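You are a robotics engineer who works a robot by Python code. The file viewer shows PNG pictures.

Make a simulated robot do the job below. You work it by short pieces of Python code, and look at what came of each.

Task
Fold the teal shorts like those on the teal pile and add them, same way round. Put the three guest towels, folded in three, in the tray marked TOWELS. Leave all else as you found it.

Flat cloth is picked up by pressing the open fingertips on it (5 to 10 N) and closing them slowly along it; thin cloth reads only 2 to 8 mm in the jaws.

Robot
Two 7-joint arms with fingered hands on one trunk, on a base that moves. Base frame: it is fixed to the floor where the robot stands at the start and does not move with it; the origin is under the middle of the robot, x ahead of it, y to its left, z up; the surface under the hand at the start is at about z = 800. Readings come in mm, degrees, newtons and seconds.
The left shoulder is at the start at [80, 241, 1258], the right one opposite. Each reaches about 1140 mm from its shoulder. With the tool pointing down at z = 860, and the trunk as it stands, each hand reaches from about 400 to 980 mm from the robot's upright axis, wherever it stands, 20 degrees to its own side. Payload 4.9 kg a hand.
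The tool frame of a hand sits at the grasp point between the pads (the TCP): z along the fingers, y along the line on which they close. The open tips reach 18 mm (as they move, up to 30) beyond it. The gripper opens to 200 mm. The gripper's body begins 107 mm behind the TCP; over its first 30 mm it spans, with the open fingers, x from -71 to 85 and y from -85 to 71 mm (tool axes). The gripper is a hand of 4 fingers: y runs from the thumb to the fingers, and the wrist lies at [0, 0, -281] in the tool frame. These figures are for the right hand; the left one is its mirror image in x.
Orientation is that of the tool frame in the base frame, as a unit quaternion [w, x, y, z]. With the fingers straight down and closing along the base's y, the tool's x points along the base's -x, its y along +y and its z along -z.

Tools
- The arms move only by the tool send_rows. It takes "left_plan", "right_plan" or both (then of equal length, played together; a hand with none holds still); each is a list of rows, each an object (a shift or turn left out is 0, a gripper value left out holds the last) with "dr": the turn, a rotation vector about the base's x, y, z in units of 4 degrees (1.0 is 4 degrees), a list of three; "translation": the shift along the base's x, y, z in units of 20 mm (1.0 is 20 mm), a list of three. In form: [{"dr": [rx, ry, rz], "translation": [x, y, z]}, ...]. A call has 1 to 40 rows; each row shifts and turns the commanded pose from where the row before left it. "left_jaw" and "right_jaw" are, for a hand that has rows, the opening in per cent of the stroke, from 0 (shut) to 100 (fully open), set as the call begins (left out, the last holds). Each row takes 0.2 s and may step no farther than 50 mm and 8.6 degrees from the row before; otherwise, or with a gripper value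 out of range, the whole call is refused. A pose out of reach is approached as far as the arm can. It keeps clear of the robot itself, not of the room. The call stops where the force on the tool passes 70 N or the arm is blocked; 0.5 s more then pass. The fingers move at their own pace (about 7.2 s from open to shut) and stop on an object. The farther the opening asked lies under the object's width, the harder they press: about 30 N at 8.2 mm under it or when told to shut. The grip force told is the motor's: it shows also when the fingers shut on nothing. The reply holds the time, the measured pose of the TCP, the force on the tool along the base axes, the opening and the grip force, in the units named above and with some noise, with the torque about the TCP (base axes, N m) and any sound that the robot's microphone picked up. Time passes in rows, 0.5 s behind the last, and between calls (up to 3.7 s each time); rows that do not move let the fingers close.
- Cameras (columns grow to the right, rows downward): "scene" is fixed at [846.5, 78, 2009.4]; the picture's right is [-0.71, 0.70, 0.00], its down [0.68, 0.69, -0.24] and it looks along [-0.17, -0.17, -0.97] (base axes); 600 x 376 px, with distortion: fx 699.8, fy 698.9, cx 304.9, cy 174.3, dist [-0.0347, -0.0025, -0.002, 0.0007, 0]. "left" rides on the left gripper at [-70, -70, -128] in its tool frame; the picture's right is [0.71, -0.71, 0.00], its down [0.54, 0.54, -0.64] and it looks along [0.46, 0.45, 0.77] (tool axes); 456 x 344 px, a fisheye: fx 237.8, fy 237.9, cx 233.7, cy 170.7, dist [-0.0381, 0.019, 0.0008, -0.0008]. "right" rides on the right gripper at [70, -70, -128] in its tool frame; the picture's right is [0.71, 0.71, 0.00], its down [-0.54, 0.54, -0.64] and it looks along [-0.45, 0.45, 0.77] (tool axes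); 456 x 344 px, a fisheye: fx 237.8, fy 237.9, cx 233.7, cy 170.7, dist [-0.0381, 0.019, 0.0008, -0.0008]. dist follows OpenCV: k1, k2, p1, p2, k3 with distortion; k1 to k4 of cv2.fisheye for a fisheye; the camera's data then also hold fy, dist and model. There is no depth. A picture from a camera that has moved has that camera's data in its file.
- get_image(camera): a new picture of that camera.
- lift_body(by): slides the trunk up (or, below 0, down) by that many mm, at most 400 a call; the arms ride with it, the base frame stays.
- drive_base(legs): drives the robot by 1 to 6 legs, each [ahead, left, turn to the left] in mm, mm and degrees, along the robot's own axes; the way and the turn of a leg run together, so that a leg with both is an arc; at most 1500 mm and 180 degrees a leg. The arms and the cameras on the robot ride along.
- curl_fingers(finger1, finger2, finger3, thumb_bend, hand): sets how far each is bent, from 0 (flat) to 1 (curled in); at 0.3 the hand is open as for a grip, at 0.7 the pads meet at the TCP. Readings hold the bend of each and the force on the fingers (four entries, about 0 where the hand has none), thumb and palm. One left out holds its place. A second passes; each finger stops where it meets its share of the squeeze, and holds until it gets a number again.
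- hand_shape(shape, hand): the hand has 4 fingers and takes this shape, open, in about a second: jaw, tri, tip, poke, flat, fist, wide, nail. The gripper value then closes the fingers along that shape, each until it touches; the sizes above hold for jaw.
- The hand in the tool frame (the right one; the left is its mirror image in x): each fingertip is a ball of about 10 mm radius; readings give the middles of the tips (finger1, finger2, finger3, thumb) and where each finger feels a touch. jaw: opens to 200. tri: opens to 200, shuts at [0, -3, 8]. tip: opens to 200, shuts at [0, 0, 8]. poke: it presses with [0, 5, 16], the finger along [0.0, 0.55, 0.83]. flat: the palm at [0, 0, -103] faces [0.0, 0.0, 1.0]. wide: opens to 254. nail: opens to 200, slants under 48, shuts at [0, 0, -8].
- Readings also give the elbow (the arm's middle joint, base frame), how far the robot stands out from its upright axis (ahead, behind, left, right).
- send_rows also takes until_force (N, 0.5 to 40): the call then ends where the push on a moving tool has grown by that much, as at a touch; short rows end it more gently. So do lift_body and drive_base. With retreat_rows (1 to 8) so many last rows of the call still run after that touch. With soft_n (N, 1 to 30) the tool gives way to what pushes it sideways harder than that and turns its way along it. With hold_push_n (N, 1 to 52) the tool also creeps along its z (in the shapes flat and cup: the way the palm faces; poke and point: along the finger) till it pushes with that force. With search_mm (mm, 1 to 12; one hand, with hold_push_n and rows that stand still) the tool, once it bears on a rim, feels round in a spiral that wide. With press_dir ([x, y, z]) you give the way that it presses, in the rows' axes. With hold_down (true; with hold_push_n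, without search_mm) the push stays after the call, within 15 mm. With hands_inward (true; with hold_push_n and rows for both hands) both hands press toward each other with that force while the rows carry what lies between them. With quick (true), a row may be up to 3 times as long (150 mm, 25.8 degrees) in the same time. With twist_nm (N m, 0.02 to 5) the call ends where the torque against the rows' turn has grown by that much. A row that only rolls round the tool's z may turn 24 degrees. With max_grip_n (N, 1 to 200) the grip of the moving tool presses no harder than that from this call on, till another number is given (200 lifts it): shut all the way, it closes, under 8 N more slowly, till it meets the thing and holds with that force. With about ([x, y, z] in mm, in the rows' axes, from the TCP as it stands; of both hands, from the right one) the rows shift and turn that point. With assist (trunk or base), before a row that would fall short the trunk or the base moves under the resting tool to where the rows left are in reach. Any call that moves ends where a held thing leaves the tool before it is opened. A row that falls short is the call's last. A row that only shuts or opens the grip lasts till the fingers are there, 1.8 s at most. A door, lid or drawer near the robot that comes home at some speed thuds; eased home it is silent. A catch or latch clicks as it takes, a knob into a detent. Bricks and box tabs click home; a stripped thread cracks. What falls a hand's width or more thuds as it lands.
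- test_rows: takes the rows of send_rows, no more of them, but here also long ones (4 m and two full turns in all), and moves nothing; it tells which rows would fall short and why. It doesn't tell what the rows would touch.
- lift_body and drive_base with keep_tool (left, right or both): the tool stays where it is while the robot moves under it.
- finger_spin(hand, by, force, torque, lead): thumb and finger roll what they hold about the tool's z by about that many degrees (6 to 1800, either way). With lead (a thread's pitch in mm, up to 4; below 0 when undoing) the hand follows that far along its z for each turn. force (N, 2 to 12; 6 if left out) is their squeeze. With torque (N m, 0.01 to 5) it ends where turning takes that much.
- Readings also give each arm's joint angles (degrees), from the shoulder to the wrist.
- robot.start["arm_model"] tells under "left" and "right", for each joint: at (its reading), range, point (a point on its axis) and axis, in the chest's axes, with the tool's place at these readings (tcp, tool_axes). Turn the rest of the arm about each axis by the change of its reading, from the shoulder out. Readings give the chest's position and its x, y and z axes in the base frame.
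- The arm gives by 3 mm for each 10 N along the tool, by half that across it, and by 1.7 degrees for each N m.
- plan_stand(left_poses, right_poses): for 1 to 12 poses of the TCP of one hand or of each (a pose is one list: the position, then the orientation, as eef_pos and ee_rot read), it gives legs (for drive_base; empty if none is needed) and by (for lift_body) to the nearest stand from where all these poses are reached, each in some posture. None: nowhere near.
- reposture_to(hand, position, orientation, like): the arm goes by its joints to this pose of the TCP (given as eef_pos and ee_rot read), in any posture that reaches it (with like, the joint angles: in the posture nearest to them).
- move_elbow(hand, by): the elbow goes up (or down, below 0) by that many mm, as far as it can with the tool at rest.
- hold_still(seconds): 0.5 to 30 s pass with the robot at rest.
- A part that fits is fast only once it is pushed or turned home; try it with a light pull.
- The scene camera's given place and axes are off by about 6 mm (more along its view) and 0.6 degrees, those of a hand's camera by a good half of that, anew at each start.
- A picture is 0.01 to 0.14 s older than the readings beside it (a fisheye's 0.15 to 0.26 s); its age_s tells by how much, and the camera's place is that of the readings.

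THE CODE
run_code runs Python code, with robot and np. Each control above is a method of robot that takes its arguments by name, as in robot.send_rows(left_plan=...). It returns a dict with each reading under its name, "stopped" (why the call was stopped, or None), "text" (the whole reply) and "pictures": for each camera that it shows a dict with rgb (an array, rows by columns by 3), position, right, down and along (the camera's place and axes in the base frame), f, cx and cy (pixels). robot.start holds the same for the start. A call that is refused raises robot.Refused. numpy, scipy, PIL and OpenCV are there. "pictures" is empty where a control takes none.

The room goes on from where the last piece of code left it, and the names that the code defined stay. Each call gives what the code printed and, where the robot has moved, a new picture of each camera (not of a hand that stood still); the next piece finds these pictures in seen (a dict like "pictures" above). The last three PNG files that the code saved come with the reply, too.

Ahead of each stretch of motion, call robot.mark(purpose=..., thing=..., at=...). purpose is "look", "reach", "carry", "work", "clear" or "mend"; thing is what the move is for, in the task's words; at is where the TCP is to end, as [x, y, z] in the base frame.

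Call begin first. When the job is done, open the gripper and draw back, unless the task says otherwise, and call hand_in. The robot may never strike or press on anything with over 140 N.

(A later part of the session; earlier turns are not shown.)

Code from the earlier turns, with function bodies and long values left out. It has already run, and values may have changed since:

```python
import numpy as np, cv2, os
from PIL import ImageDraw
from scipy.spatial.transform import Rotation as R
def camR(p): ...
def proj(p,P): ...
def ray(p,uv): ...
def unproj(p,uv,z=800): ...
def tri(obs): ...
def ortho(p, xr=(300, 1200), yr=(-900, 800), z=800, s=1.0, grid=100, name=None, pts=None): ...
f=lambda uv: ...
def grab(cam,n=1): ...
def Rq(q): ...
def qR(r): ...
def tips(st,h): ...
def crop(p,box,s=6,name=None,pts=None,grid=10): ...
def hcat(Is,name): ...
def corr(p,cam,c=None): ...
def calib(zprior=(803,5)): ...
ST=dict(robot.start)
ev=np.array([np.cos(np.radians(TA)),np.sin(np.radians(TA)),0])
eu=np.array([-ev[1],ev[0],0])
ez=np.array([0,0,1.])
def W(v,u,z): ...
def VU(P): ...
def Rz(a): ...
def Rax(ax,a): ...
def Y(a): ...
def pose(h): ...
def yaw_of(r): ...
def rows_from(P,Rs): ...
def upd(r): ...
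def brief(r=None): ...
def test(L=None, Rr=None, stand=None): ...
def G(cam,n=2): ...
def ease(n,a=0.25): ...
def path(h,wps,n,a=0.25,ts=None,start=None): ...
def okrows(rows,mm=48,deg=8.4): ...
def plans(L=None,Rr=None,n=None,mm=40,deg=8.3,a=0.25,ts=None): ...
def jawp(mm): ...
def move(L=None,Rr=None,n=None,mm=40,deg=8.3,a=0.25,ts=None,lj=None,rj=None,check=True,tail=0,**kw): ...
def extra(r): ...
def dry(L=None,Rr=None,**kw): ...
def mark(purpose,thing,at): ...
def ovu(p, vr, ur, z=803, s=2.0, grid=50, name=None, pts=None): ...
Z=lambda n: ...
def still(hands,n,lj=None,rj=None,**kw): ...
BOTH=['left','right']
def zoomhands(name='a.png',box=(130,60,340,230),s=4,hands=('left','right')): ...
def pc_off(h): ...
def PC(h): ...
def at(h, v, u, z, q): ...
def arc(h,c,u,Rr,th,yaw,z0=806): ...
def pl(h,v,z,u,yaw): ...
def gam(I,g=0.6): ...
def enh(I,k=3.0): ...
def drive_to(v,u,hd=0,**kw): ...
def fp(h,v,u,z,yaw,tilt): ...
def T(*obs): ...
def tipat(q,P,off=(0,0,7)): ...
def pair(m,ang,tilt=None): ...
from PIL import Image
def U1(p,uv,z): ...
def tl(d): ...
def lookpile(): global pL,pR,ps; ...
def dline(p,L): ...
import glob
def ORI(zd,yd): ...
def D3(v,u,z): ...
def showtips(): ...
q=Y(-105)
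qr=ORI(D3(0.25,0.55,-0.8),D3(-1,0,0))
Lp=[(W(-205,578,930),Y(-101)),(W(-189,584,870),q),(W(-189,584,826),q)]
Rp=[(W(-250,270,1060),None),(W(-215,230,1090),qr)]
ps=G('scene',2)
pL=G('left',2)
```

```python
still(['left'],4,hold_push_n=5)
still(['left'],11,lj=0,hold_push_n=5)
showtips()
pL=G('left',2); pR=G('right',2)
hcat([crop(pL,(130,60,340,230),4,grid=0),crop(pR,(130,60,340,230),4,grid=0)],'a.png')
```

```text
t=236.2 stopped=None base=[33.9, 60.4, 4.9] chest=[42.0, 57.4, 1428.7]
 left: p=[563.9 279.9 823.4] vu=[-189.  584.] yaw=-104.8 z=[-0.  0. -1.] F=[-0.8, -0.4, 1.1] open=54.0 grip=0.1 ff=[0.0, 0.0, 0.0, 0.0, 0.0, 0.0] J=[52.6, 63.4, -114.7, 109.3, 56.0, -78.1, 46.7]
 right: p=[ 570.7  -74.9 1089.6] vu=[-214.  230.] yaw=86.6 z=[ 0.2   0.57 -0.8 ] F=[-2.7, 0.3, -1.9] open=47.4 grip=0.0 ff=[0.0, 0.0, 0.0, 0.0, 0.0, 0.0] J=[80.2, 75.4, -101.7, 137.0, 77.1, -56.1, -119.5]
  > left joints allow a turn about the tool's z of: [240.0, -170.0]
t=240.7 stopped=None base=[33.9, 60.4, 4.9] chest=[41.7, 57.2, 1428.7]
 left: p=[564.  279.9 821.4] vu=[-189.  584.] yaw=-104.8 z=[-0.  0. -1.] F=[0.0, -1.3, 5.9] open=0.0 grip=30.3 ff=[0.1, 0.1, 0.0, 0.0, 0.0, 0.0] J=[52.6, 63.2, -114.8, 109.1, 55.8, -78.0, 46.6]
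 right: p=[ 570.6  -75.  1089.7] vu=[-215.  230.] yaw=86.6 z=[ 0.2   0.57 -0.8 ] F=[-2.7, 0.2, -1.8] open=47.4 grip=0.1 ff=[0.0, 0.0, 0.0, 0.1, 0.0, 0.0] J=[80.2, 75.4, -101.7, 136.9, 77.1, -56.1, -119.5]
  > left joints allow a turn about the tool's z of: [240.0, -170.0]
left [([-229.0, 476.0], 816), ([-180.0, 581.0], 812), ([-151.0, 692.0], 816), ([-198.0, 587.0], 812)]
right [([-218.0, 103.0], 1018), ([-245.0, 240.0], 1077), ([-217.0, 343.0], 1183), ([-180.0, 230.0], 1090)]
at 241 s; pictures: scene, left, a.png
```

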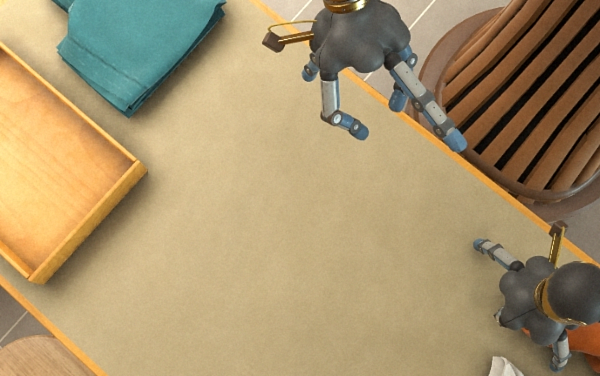

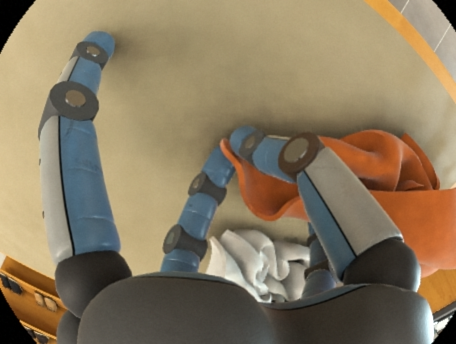

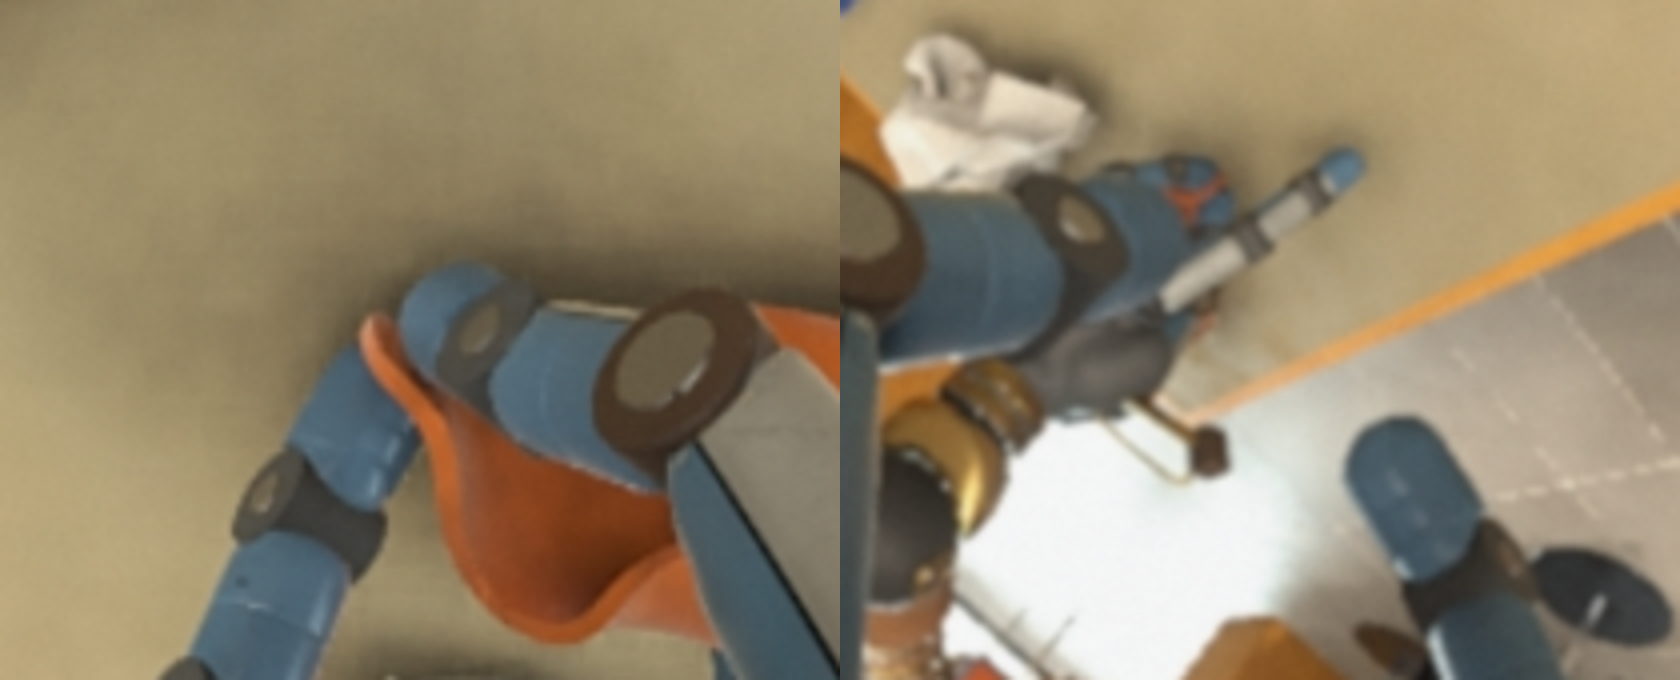

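```python
mark('carry','orange guest towel',W(-110,500,1380))
r=move([(W(-189,586,870),Y(-105)),(W(-180,590,980),Y(-102))],None,mm=22,tail=1)
pL=G('left',2); pR=G('right',2)
hcat([crop(pL,(130,60,340,230),4,grid=0),crop(pR,(130,60,340,230),4,grid=0)],'a.png')
```

```text
rows 11
t=243.6 stopped=None base=[33.9, 60.4, 4.9] chest=[42.1, 57.5, 1428.8]
 left: p=[572.9 286.7 979.1] vu=[-180.  590.] yaw=-102.3 z=[ 0.01 -0.   -1.  ] F=[-0.8, -0.2, 0.0] open=0.0 grip=29.8 ff=[0.0, 0.1, 0.1, 0.0, 0.1, 0.1] J=[53.5, 71.9, -102.0, 120.6, 68.0, -89.0, 52.0]
 right: p=[ 570.4  -75.3 1089.9] vu=[-215.  230.] yaw=86.6 z=[ 0.2   0.57 -0.8 ] F=[-2.4, 0.0, -1.6] open=47.4 grip=0.1 ff=[0.0, 0.1, 0.1, 0.0, 0.1, 0.0] J=[80.3, 75.4, -101.7, 137.0, 77.2, -56.1, -119.5]
  > left joints allow a turn about the tool's z of: [230.0, -130.0]
at 244 s; pictures: scene, left, a.png
```

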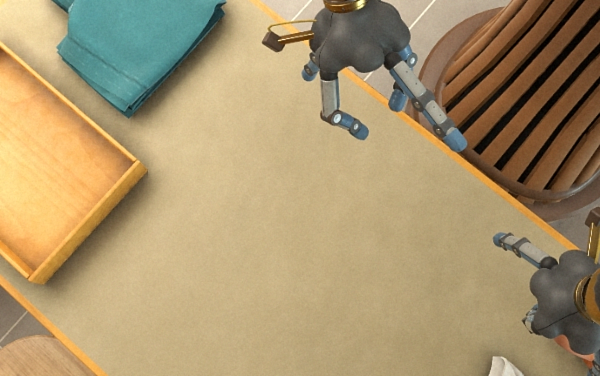

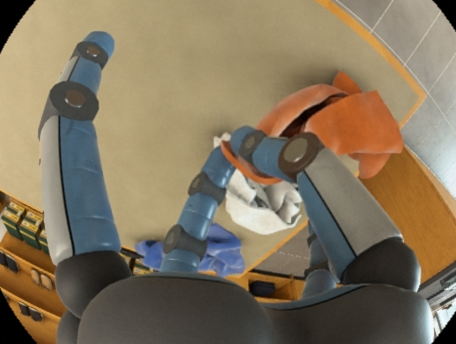

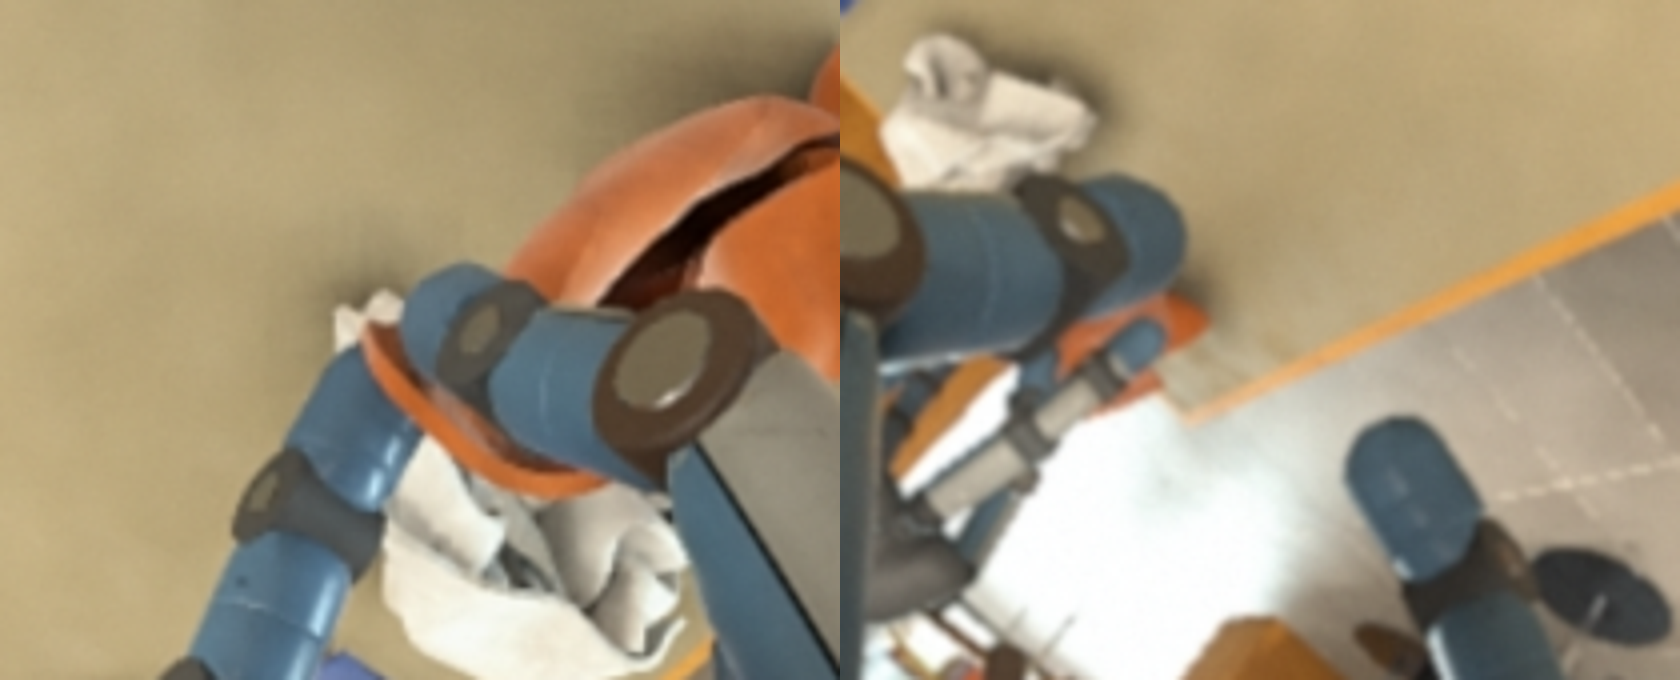

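```python
qh=Rax(eu,-25)*Y(-90)
Lp=[(W(-180,570,1150),Rax(eu,-8)*Y(-98)),(W(-160,510,1330),Rax(eu,-20)*Y(-92)),(W(-130,460,1410),qh)]
qr=ORI(D3(0.3,0.85,-0.4),D3(-1,0,0))
Rp=[(W(-190,200,1100),qr)]
r=move(Lp,Rp,mm=28,tail=4)
def look3(n=3,name='a.png'):
    global ps,pL,pR
    ps=G('scene',n); pL=G('left',n); pR=G('right',n)
    Image.fromarray(ps['rgb'].astype(np.uint8)).resize((1500,940),Image.LANCZOS).save('s.png')
    Image.fromarray(np.hstack([pL['rgb'],pR['rgb']]).astype(np.uint8)).resize((1824,688),Image.LANCZOS).save('h.png')
look3()
```

```text
rows 25
t=249.5 stopped=None base=[33.9, 60.4, 4.9] chest=[42.1, 56.7, 1428.9]
 left: p=[ 635.   162.1 1410. ] vu=[-129.  461.] yaw=-90.6 z=[ 0.42  0.04 -0.91] F=[-0.6, -1.5, -1.3] open=0.0 grip=30.0 ff=[0.0, 0.0, 0.0, 0.0, 0.0, 0.0] J=[36.2, 107.7, -67.4, 120.2, 91.5, -98.7, 81.0]
 right: p=[ 597.9 -101.9 1100.1] vu=[-190.  201.] yaw=79.4 z=[ 0.22  0.89 -0.41] F=[-1.7, -0.8, 0.1] open=47.4 grip=0.0 ff=[0.1, 0.0, 0.0, 0.0, 0.0, 0.0] J=[95.7, 58.3, -103.1, 123.4, 108.0, -51.6, -156.3]
  > left joints allow a turn about the tool's z of: [250.0, -90.0]
  > right joints allow a turn about the tool's z of: [360.0, -20.0]
at 254 s; pictures: scene, right, left, s.png, h.png
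```

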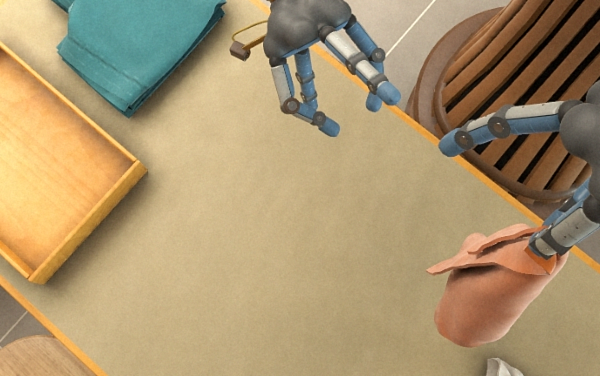

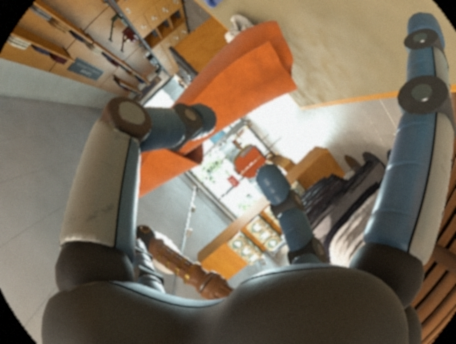

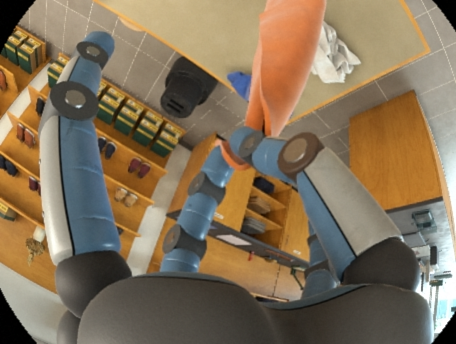

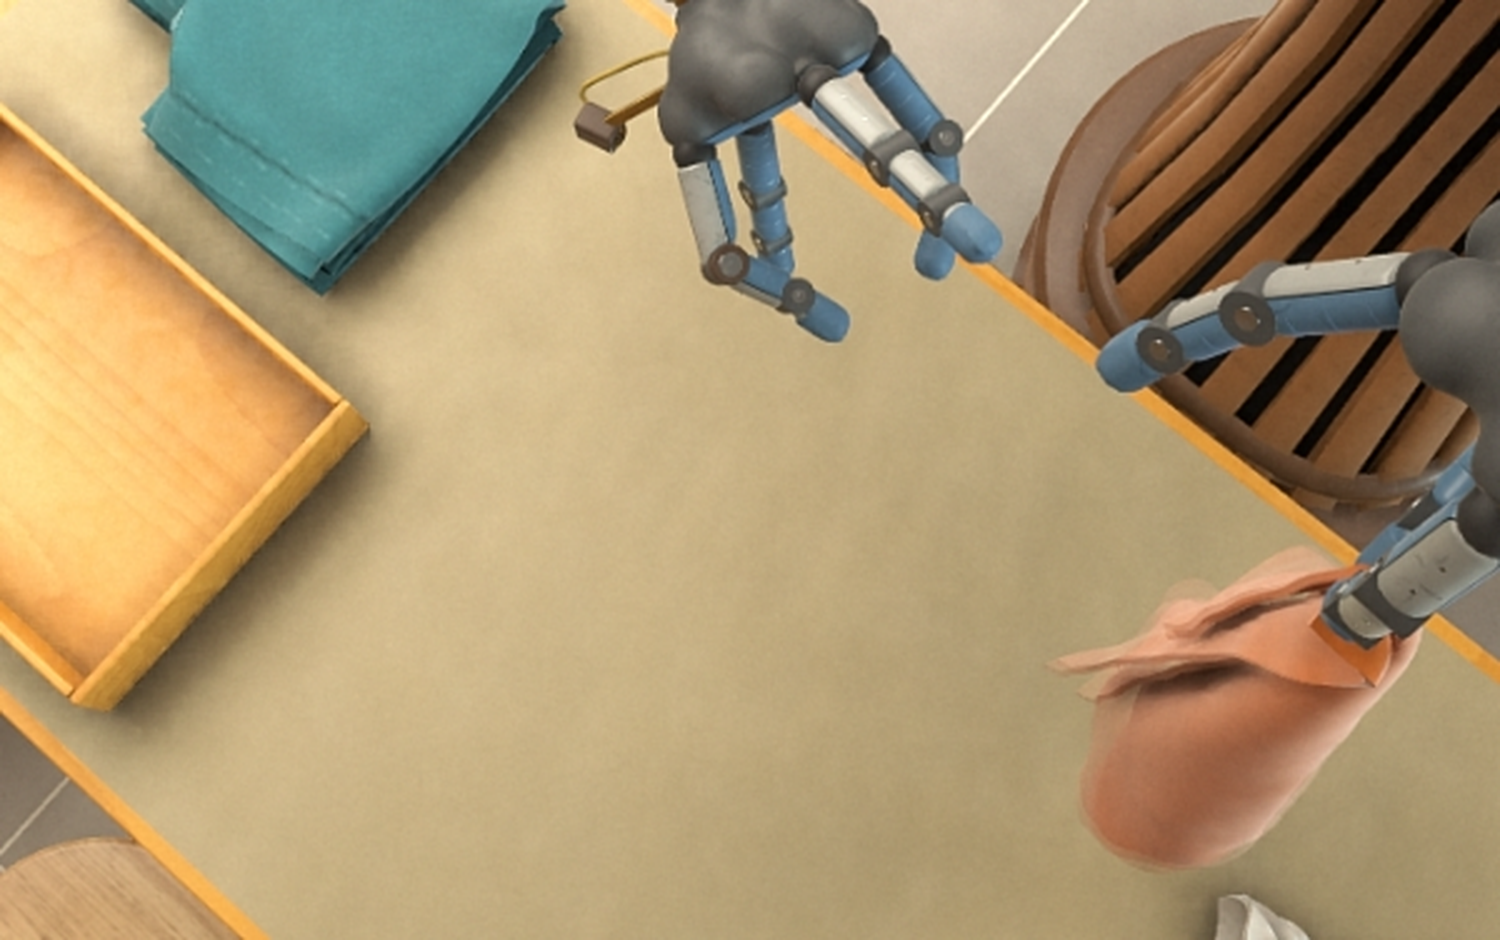

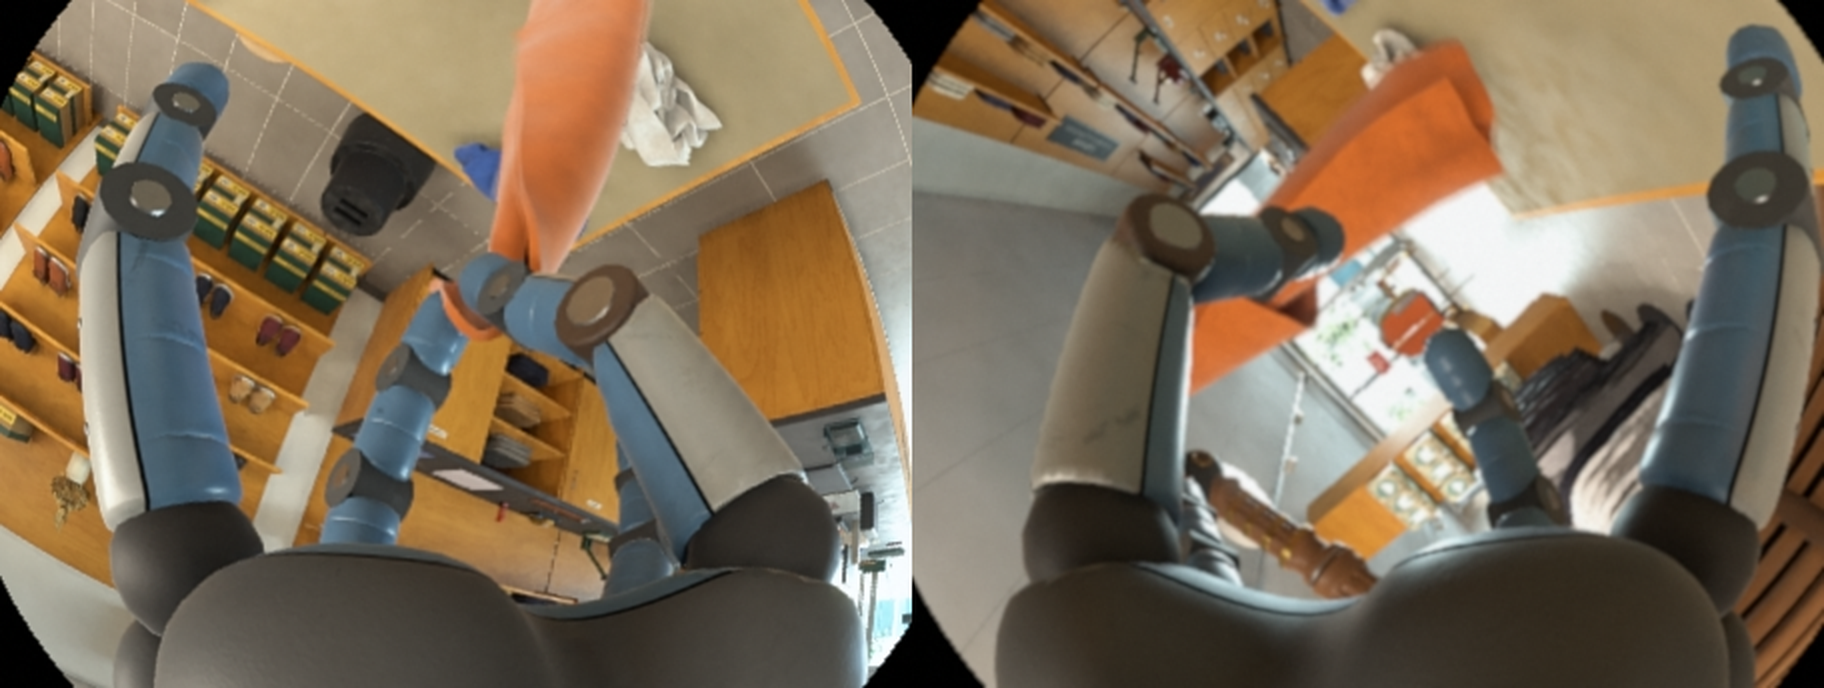

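```python
def vplane(p,P0,a,ar,zr,s=2.0,grid=50,name=None):
    # picture resampled on the vertical plane through P0 with horizontal direction a (to the picture's right)
    aa=np.arange(ar[0],ar[1],1/s); zz=np.arange(zr[1],zr[0],-1/s)
    Zz,A=np.meshgrid(zz,aa,indexing='ij')
    P=np.r_[P0[:2],0]+A[...,None]*a+Zz[...,None]*ez
    uv=proj(p,P).astype(np.float32)
    I=Image.fromarray(cv2.remap(p['rgb'],uv[...,0],uv[...,1],cv2.INTER_CUBIC)); D=ImageDraw.Draw(I,'RGBA')
    if grid:
        for z in range(int(np.ceil(zr[0]/grid)*grid),int(zr[1])+1,grid):
            r_=(zr[1]-z)*s; D.line([(0,r_),(I.width,r_)],fill=(255,255,255,60)); D.text((2,r_),str(z),fill=(255,0,0,255))
        for y in range(int(np.ceil(ar[0]/grid)*grid),int(ar[1])+1,grid):
            c=(y-ar[0])*s; D.line([(c,0),(c,I.height)],fill=(255,255,255,60)); D.text((c+2,2),str(y),fill=(255,0,0,255))
    if name: I.save(name)
    return I
ps=G('scene',1); pL=G('left',1); pR=G('right',1)
hcat([vplane(pR,W(0,440,0),ev,(-280,20),(780,1430),s=1.6),crop(pR,(110,10,310,210),5,grid=10)],'a.png')
crop(ps,(410,200,600,360),7,'b.png',grid=10)
print(VU(pR['position']),pR['position'][2])
```

```text
[-160.56873646   43.2464323 ] 1099.7146250990072
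at 257 s; pictures: a.png, b.png
```

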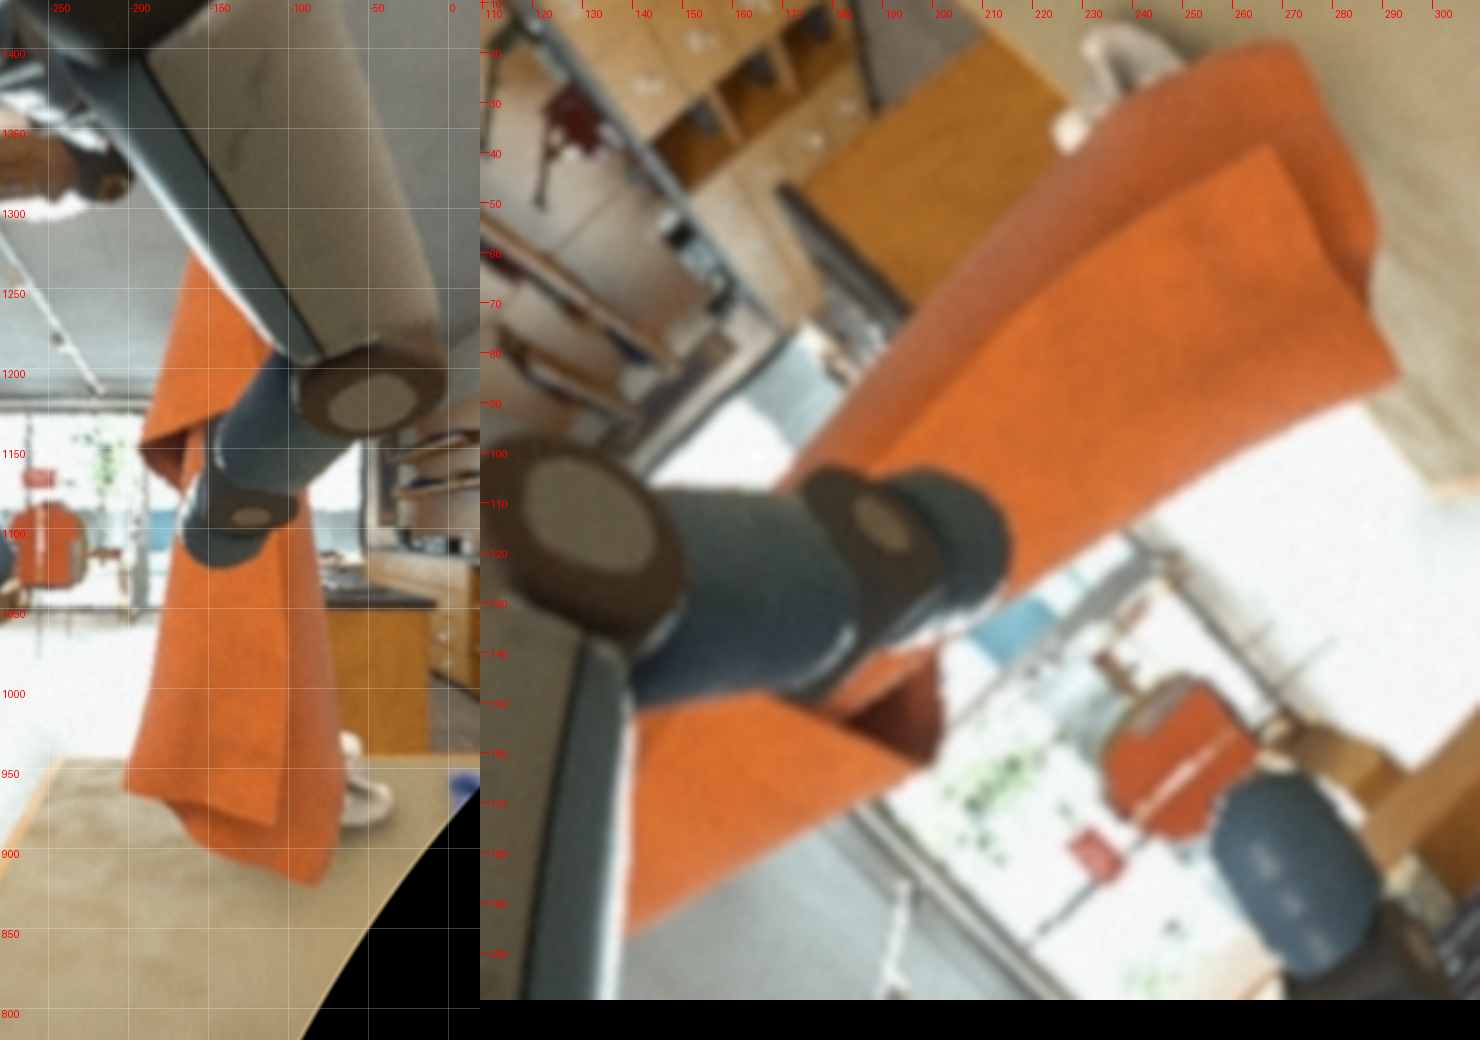

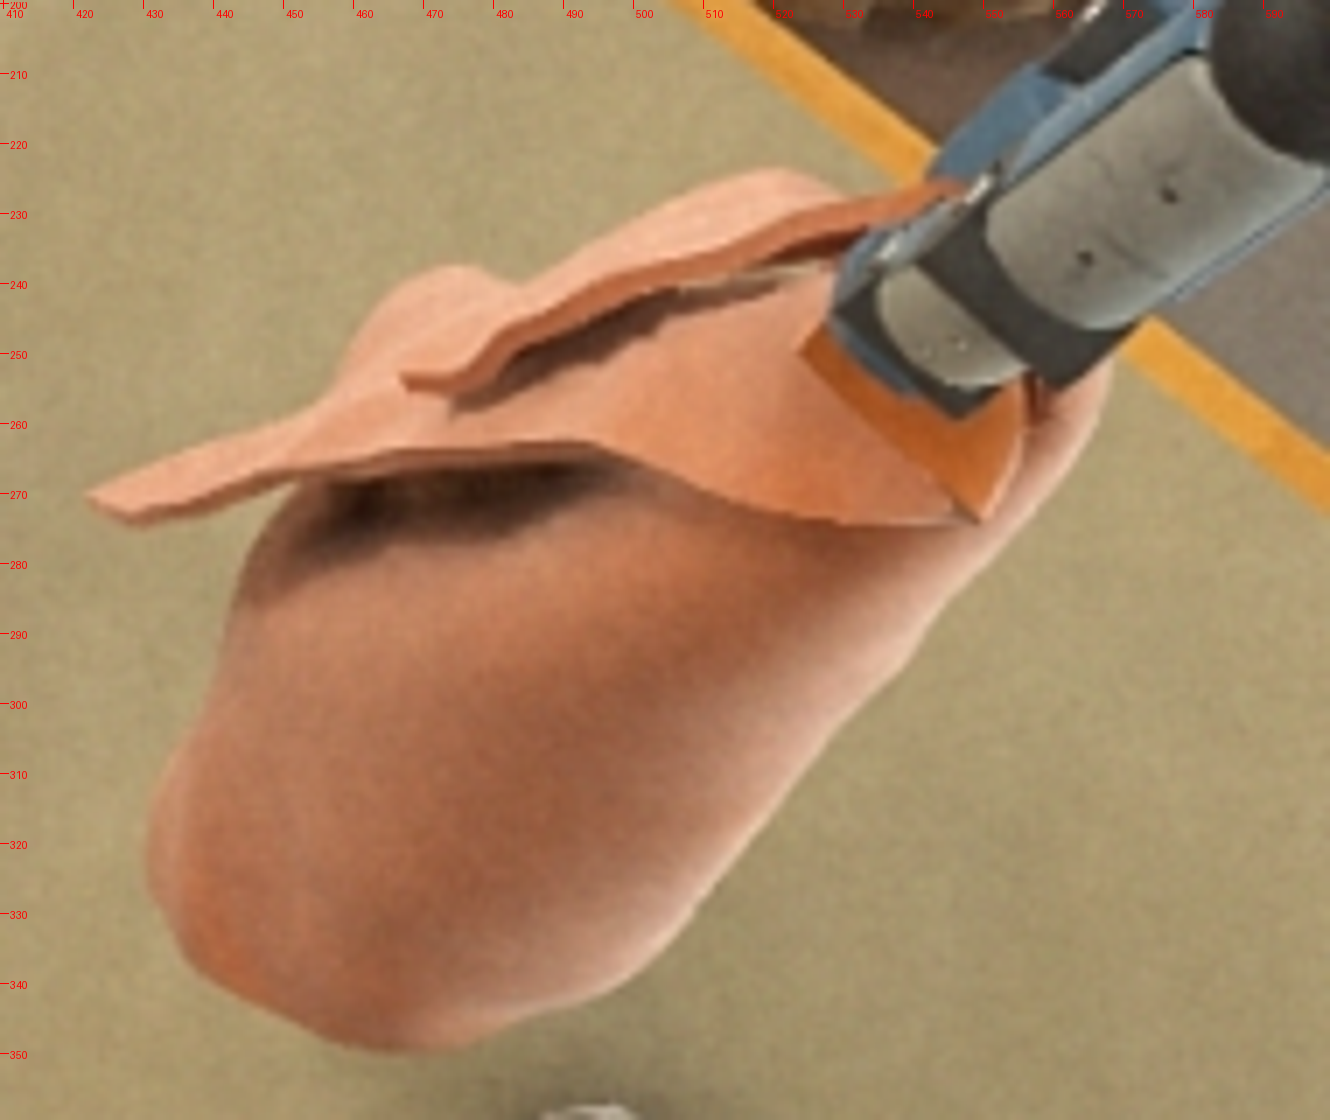

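```python
A=PC('left'); print('pinch',VU(A).round(),A[2].round())
D_=T((ps,(422.5,270.3)),(pR,(267.5,38.8))); print('A-D',np.linalg.norm(A-D_))
X=T((ps,(518,224)),(pR,(200,163)))
X=T((ps,(474,238)),(pR,(293.5,84)))
for z in range(1080,1240,15):
    P=U1(ps,(467.5,253.5),z); print(z,VU(P).round(),np.asarray(proj(pR,P)).round(1),np.linalg.norm(P-A).round())
X=U1(ps,(523.5,250),1400); print('K',VU(X))
```

```text
pinch [-125.  461.] 1402.0
[-112.  422.] 922.4 [0.1, 0.1]
A-D 481.2703646569855
[-195.  465.] 1153.5 [1.2, 1.2]
[-203.  453.] 931.0 [0.6, 0.6]
1080 [-141.  446.] [209.2 111.4] 323.0
1095 [-138.  444.] [201.2 115.9] 308.0
1110 [-134.  443.] [193.2 120.5] 293.0
1125 [-131.  441.] [185.2 125.2] 278.0
1140 [-127.  440.] [177.2 129.9] 263.0
1155 [-124.  439.] [169.3 134.7] 248.0
1170 [-120.  437.] [161.5 139.5] 233.0
1185 [-117.  436.] [153.8 144.3] 219.0
1200 [-113.  434.] [146.2 149.2] 204.0
1215 [-110.  433.] [138.8 154. ] 190.0
1230 [-106.  432.] [131.5 158.8] 175.0
K [-100.73030706  451.80492155]
at 257 s; pictures: none, as the robot has not moved
```

```python
def dirv(az,pitch=0):
    a,p=np.radians(az),np.radians(pitch); return D3(np.cos(a)*np.cos(p),np.sin(a)*np.cos(p),np.sin(p))
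qh2=Rax(eu,-22)*Y(-160)
Lp=[at('left',-125,470,1365,qh2)]
for az,pt in [(85,-20),(85,-35),(75,-25),(95,-25),(85,0)]:
    for sg in (1,-1):
        qr=ORI(dirv(az,pt),sg*dirv(az+90))
        B=W(-150,455,1143)
        t=test(None,[(B-110*dirv(az,pt),qr),(B,qr)])
        print(az,pt,sg,t.split('\n')[0][:230])
print(test(Lp,None).split('\n')[0])
```

```text
85 -20 1 every row is in reach
85 -20 -1 right hand would fall short: row 1, 2 (row 1: joint 7 at its end (1 is at the shoulder); short by 152.0 mm and 155.0 degrees; another posture of the arm reaches the last pose; with assist the robot looks for a place from which the
85 -35 1 every row is in reach
85 -35 -1 right hand would fall short: row 1, 2 (row 1: joint 7 at its end (1 is at the shoulder); short by 172.0 mm and 156.0 degrees; another posture of the arm reaches the last pose; with assist the robot looks for a place from which the
75 -25 1 every row is in reach
75 -25 -1 right hand would fall short: row 1, 2 (row 1: joint 7 at its end (1 is at the shoulder); short by 156.0 mm and 150.0 degrees; another posture of the arm reaches the last pose; with assist the robot looks for a place from which the
95 -25 1 every row is in reach
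95 -25 -1 every row is in reach
85 0 1 every row is in reach
85 0 -1 right hand would fall short: row 1, 2 (row 1: joint 7 at its end (1 is at the shoulder); short by 135.0 mm and 153.0 degrees; another posture of the arm reaches the last pose; with assist the robot looks for a place from which the
every row is in reach
at 257 s; pictures: scene
```

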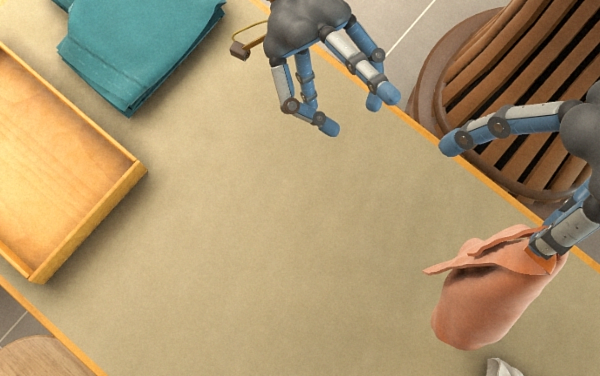

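```python
d=dirv(85,-20); qr=ORI(d,dirv(175))
mark('reach','orange guest towel',W(-150,450,1143))
r=move([at('left',-125,470,1365,qh2)],[(W(-150,450,1143)-100*d,qr)],mm=20,deg=4.5,tail=3)
def lookair(box=(410,170,600,350)):
    global ps,pL,pR
    ps=G('scene',1); pL=G('left',1); pR=G('right',1)
    hcat([crop(ps,box,5,grid=10),crop(pR,(120,40,320,220),5,grid=10)],'a.png')
lookair()
```

```text
rows 23
t=261.8 stopped=None base=[33.9, 60.4, 4.9] chest=[42.9, 57.2, 1428.6]
 left: p=[ 634.4  172.1 1372.8] vu=[-129.  471.] yaw=-160.4 z=[ 0.37  0.04 -0.93] F=[-0.4, 0.5, -1.0] open=0.0 grip=30.1 ff=[0.1, 0.1, 0.1, 0.1, 0.1, 0.1] J=[37.0, 104.5, -69.7, 121.2, 90.9, -98.0, 11.0]
 right: p=[ 614.9   56.3 1177. ] vu=[-159.  357.] yaw=90.1 z=[-0.    0.94 -0.34] F=[-1.3, -0.6, 0.7] open=47.4 grip=0.1 ff=[0.0, 0.0, 0.0, 0.0, 0.1, 0.0] J=[70.1, 60.2, -92.8, 120.8, 110.9, -48.8, -141.2]
  > left joints allow a turn about the tool's z of: [180.0, -160.0]
  > right joints allow a turn about the tool's z of: [350.0, -30.0]
at 263 s; pictures: scene, right, left, a.png
```

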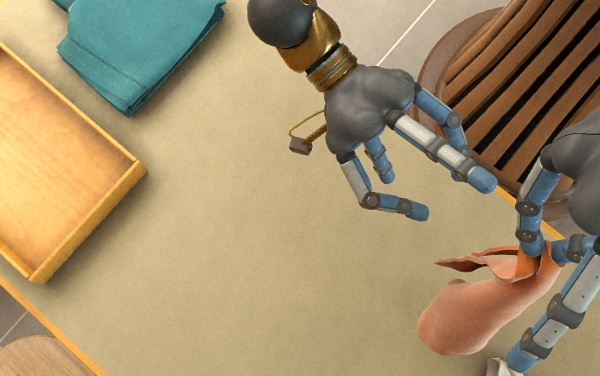

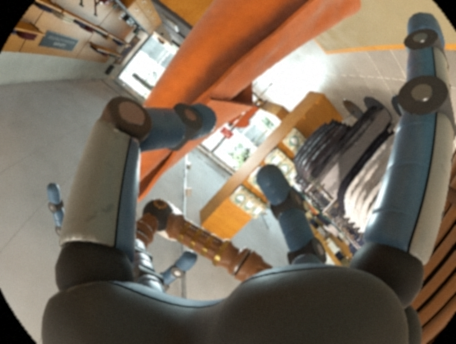

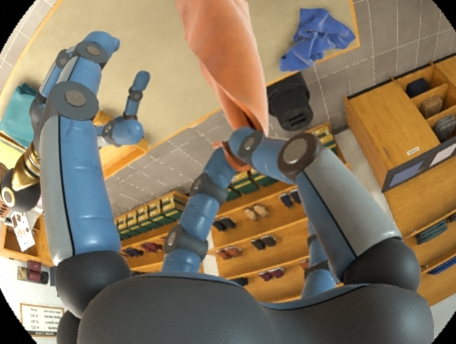

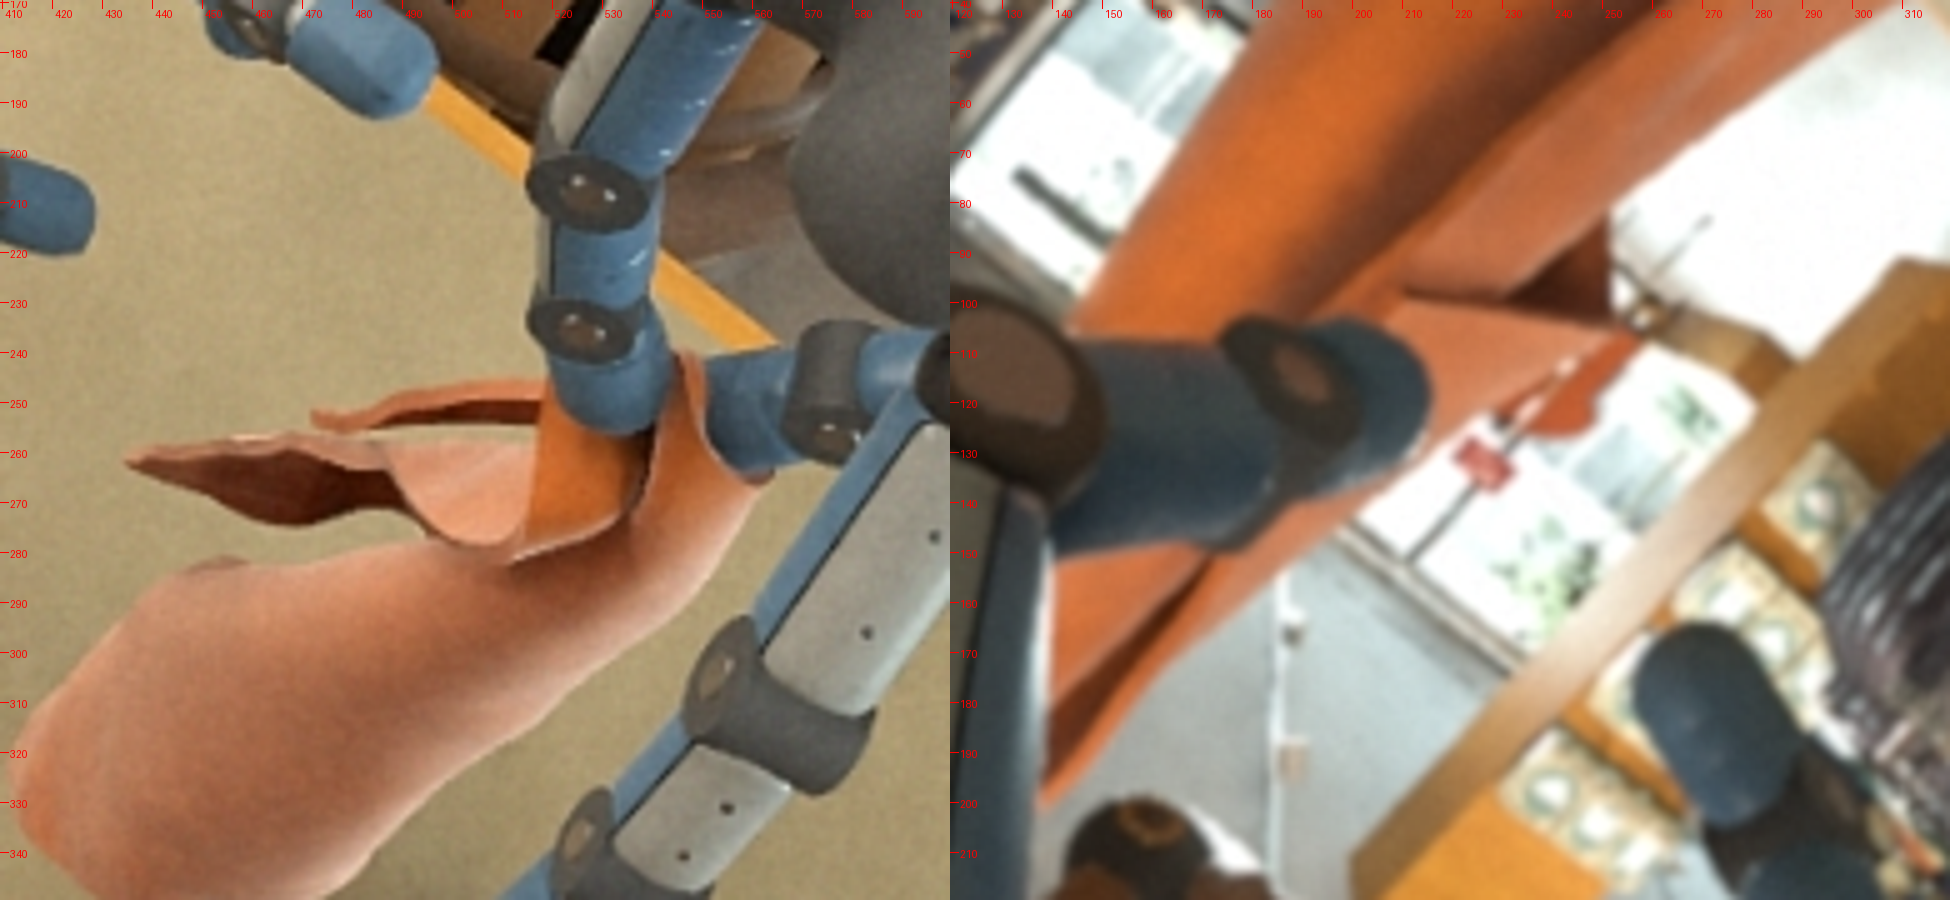

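```python
lookair()
Image.fromarray(pL['rgb']).crop((150,0,330,190)).resize((900,950),Image.BICUBIC).save('b.png')
```

```text
at 263 s; pictures: a.png, b.png
```

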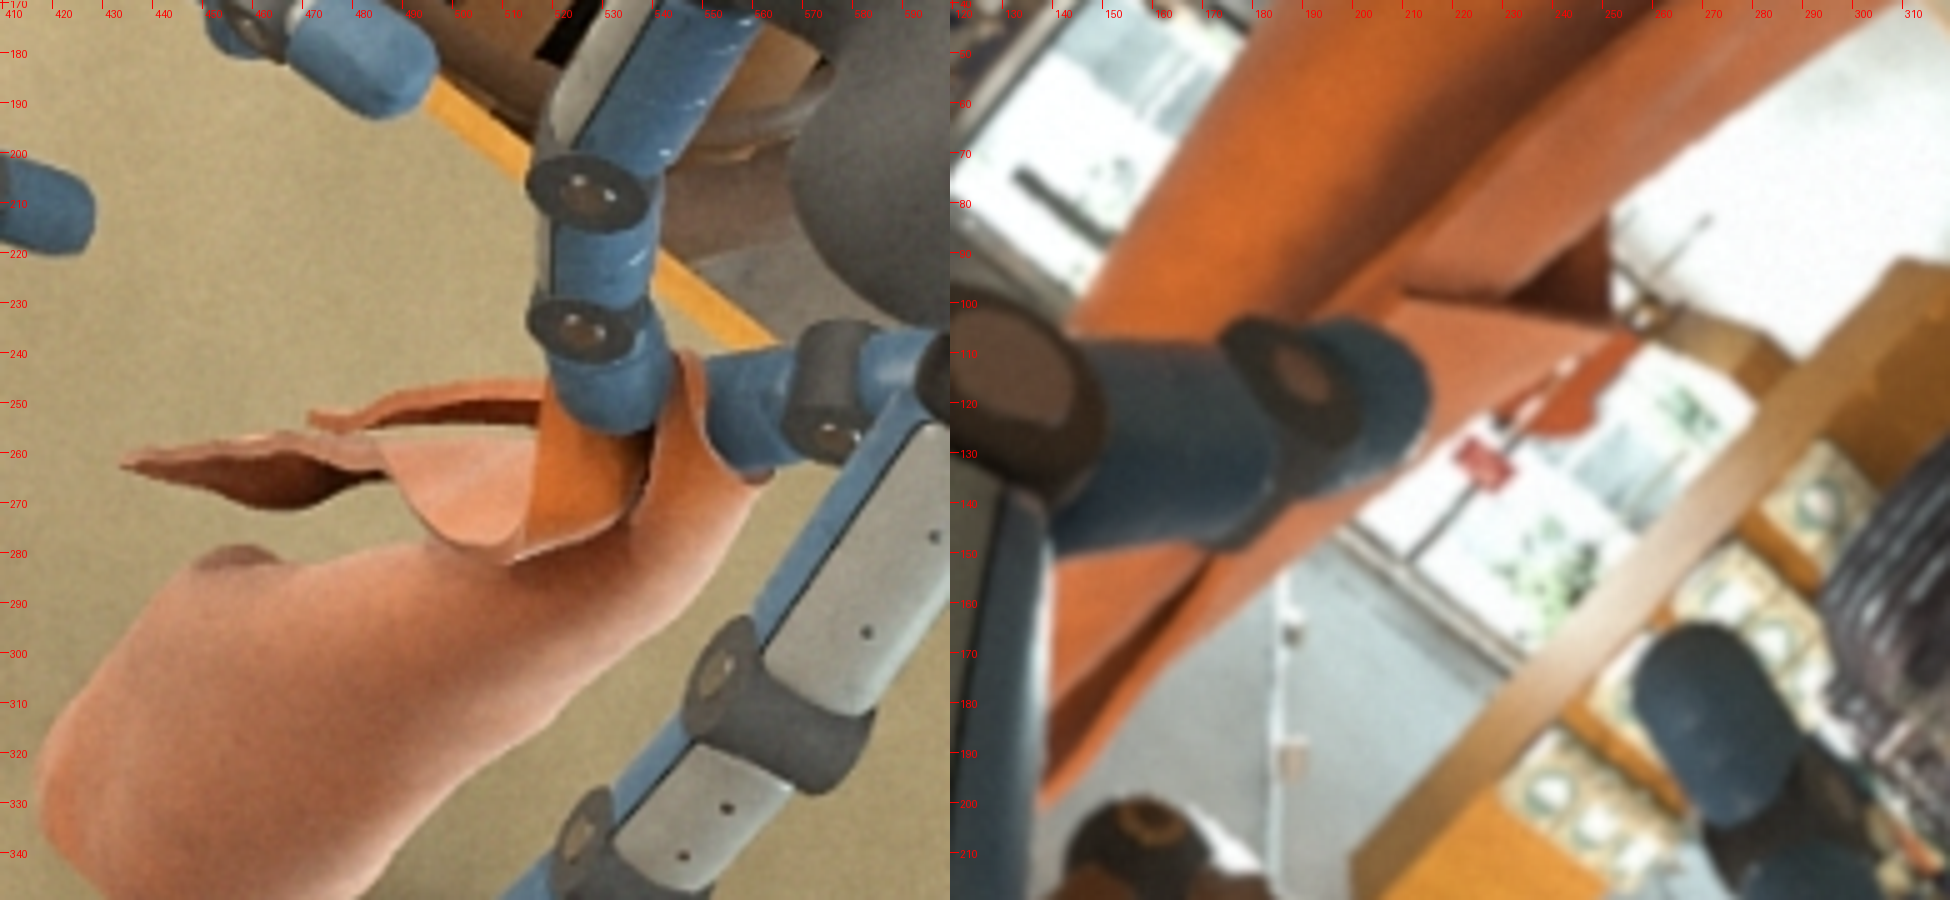

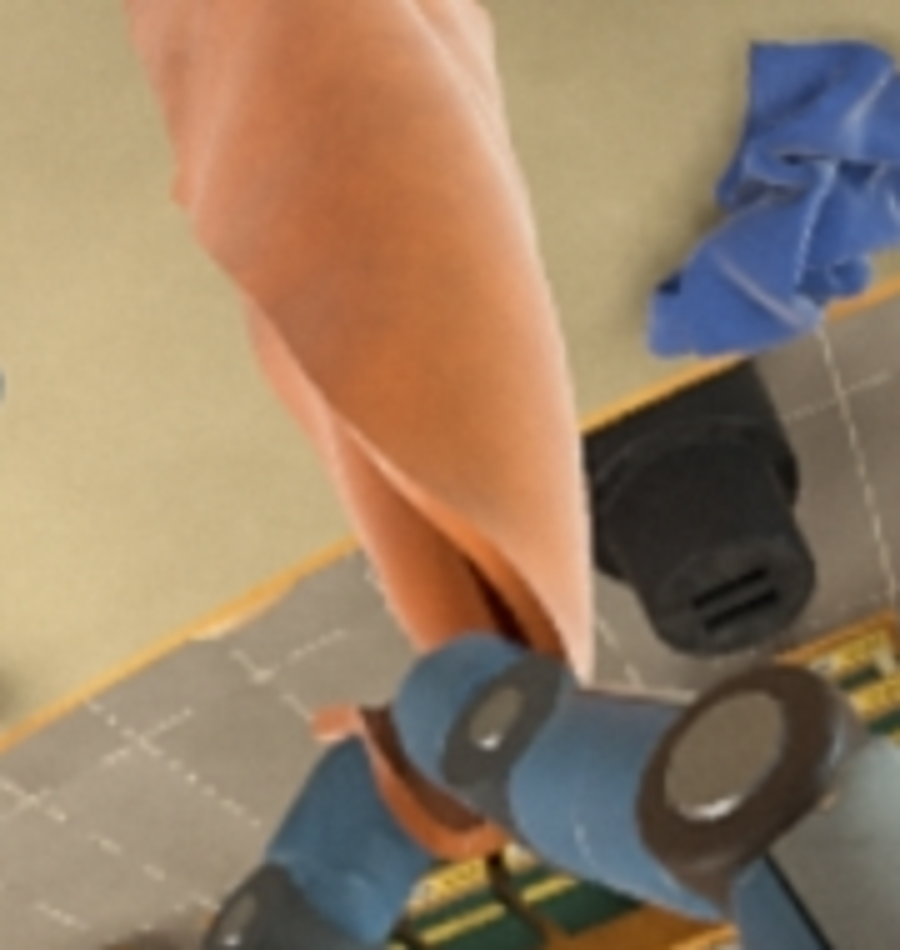

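```python
A=PC('left'); print('pinch',VU(A).round(),A[2].round())
for z in range(1100,1200,10):
    P=U1(ps,(471.5,252),z); print(z,VU(P).round(),np.asarray(proj(pR,P)).round(1),np.linalg.norm(P-A).round())
B=T((ps,(471.5,252)),(pR,(209.5,97)))
for uv in [(477,255),(490,252),(505,253),(517,253)]:
    print(uv,[(z,VU(U1(ps,uv,z)).round().tolist(),np.asarray(proj(pR,U1(ps,uv,z))).round().tolist()) for z in (1115,1130,1145)])
crop(pR,(170,60,290,150),10,'a.png',grid=10)
print(VU(pR['position']),pR['position'][2])
```

```text
pinch [-124.  470.] 1364.0
1100 [-142.  447.] [259.7  66.3] 266.0
1110 [-139.  446.] [251.7  71.4] 256.0
1120 [-137.  445.] [243.6  76.8] 246.0
1130 [-135.  444.] [235.4  82.3] 236.0
1140 [-132.  443.] [227.  88.] 226.0
1150 [-130.  442.] [218.5  94. ] 216.0
1160 [-127.  441.] [210.  100.1] 206.0
1170 [-125.  440.] [201.4 106.3] 197.0
1180 [-123.  439.] [192.8 112.7] 187.0
1190 [-120.  438.] [184.3 119.1] 177.0
[-126.  441.] 1158.3 [1.4, 1.4]
(477, 255) [(1115, [-140.0, 453.0], [247.0, 75.0]), (1130, [-136.0, 451.0], [235.0, 83.0]), (1145, [-132.0, 450.0], [223.0, 92.0])]
(490, 252) [(1115, [-153.0, 463.0], [254.0, 84.0]), (1130, [-150.0, 462.0], [243.0, 91.0]), (1145, [-146.0, 460.0], [231.0, 99.0])]
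(505, 253) [(1115, [-165.0, 479.0], [257.0, 90.0]), (1130, [-161.0, 477.0], [247.0, 97.0]), (1145, [-157.0, 475.0], [236.0, 105.0])]
(517, 253) [(1115, [-175.0, 491.0], [260.0, 95.0]), (1130, [-171.0, 489.0], [250.0, 102.0]), (1145, [-166.0, 486.0], [240.0, 109.0])]
[-101.12266899  208.46945043] 1157.6518747734442
at 263 s; pictures: a.png
```

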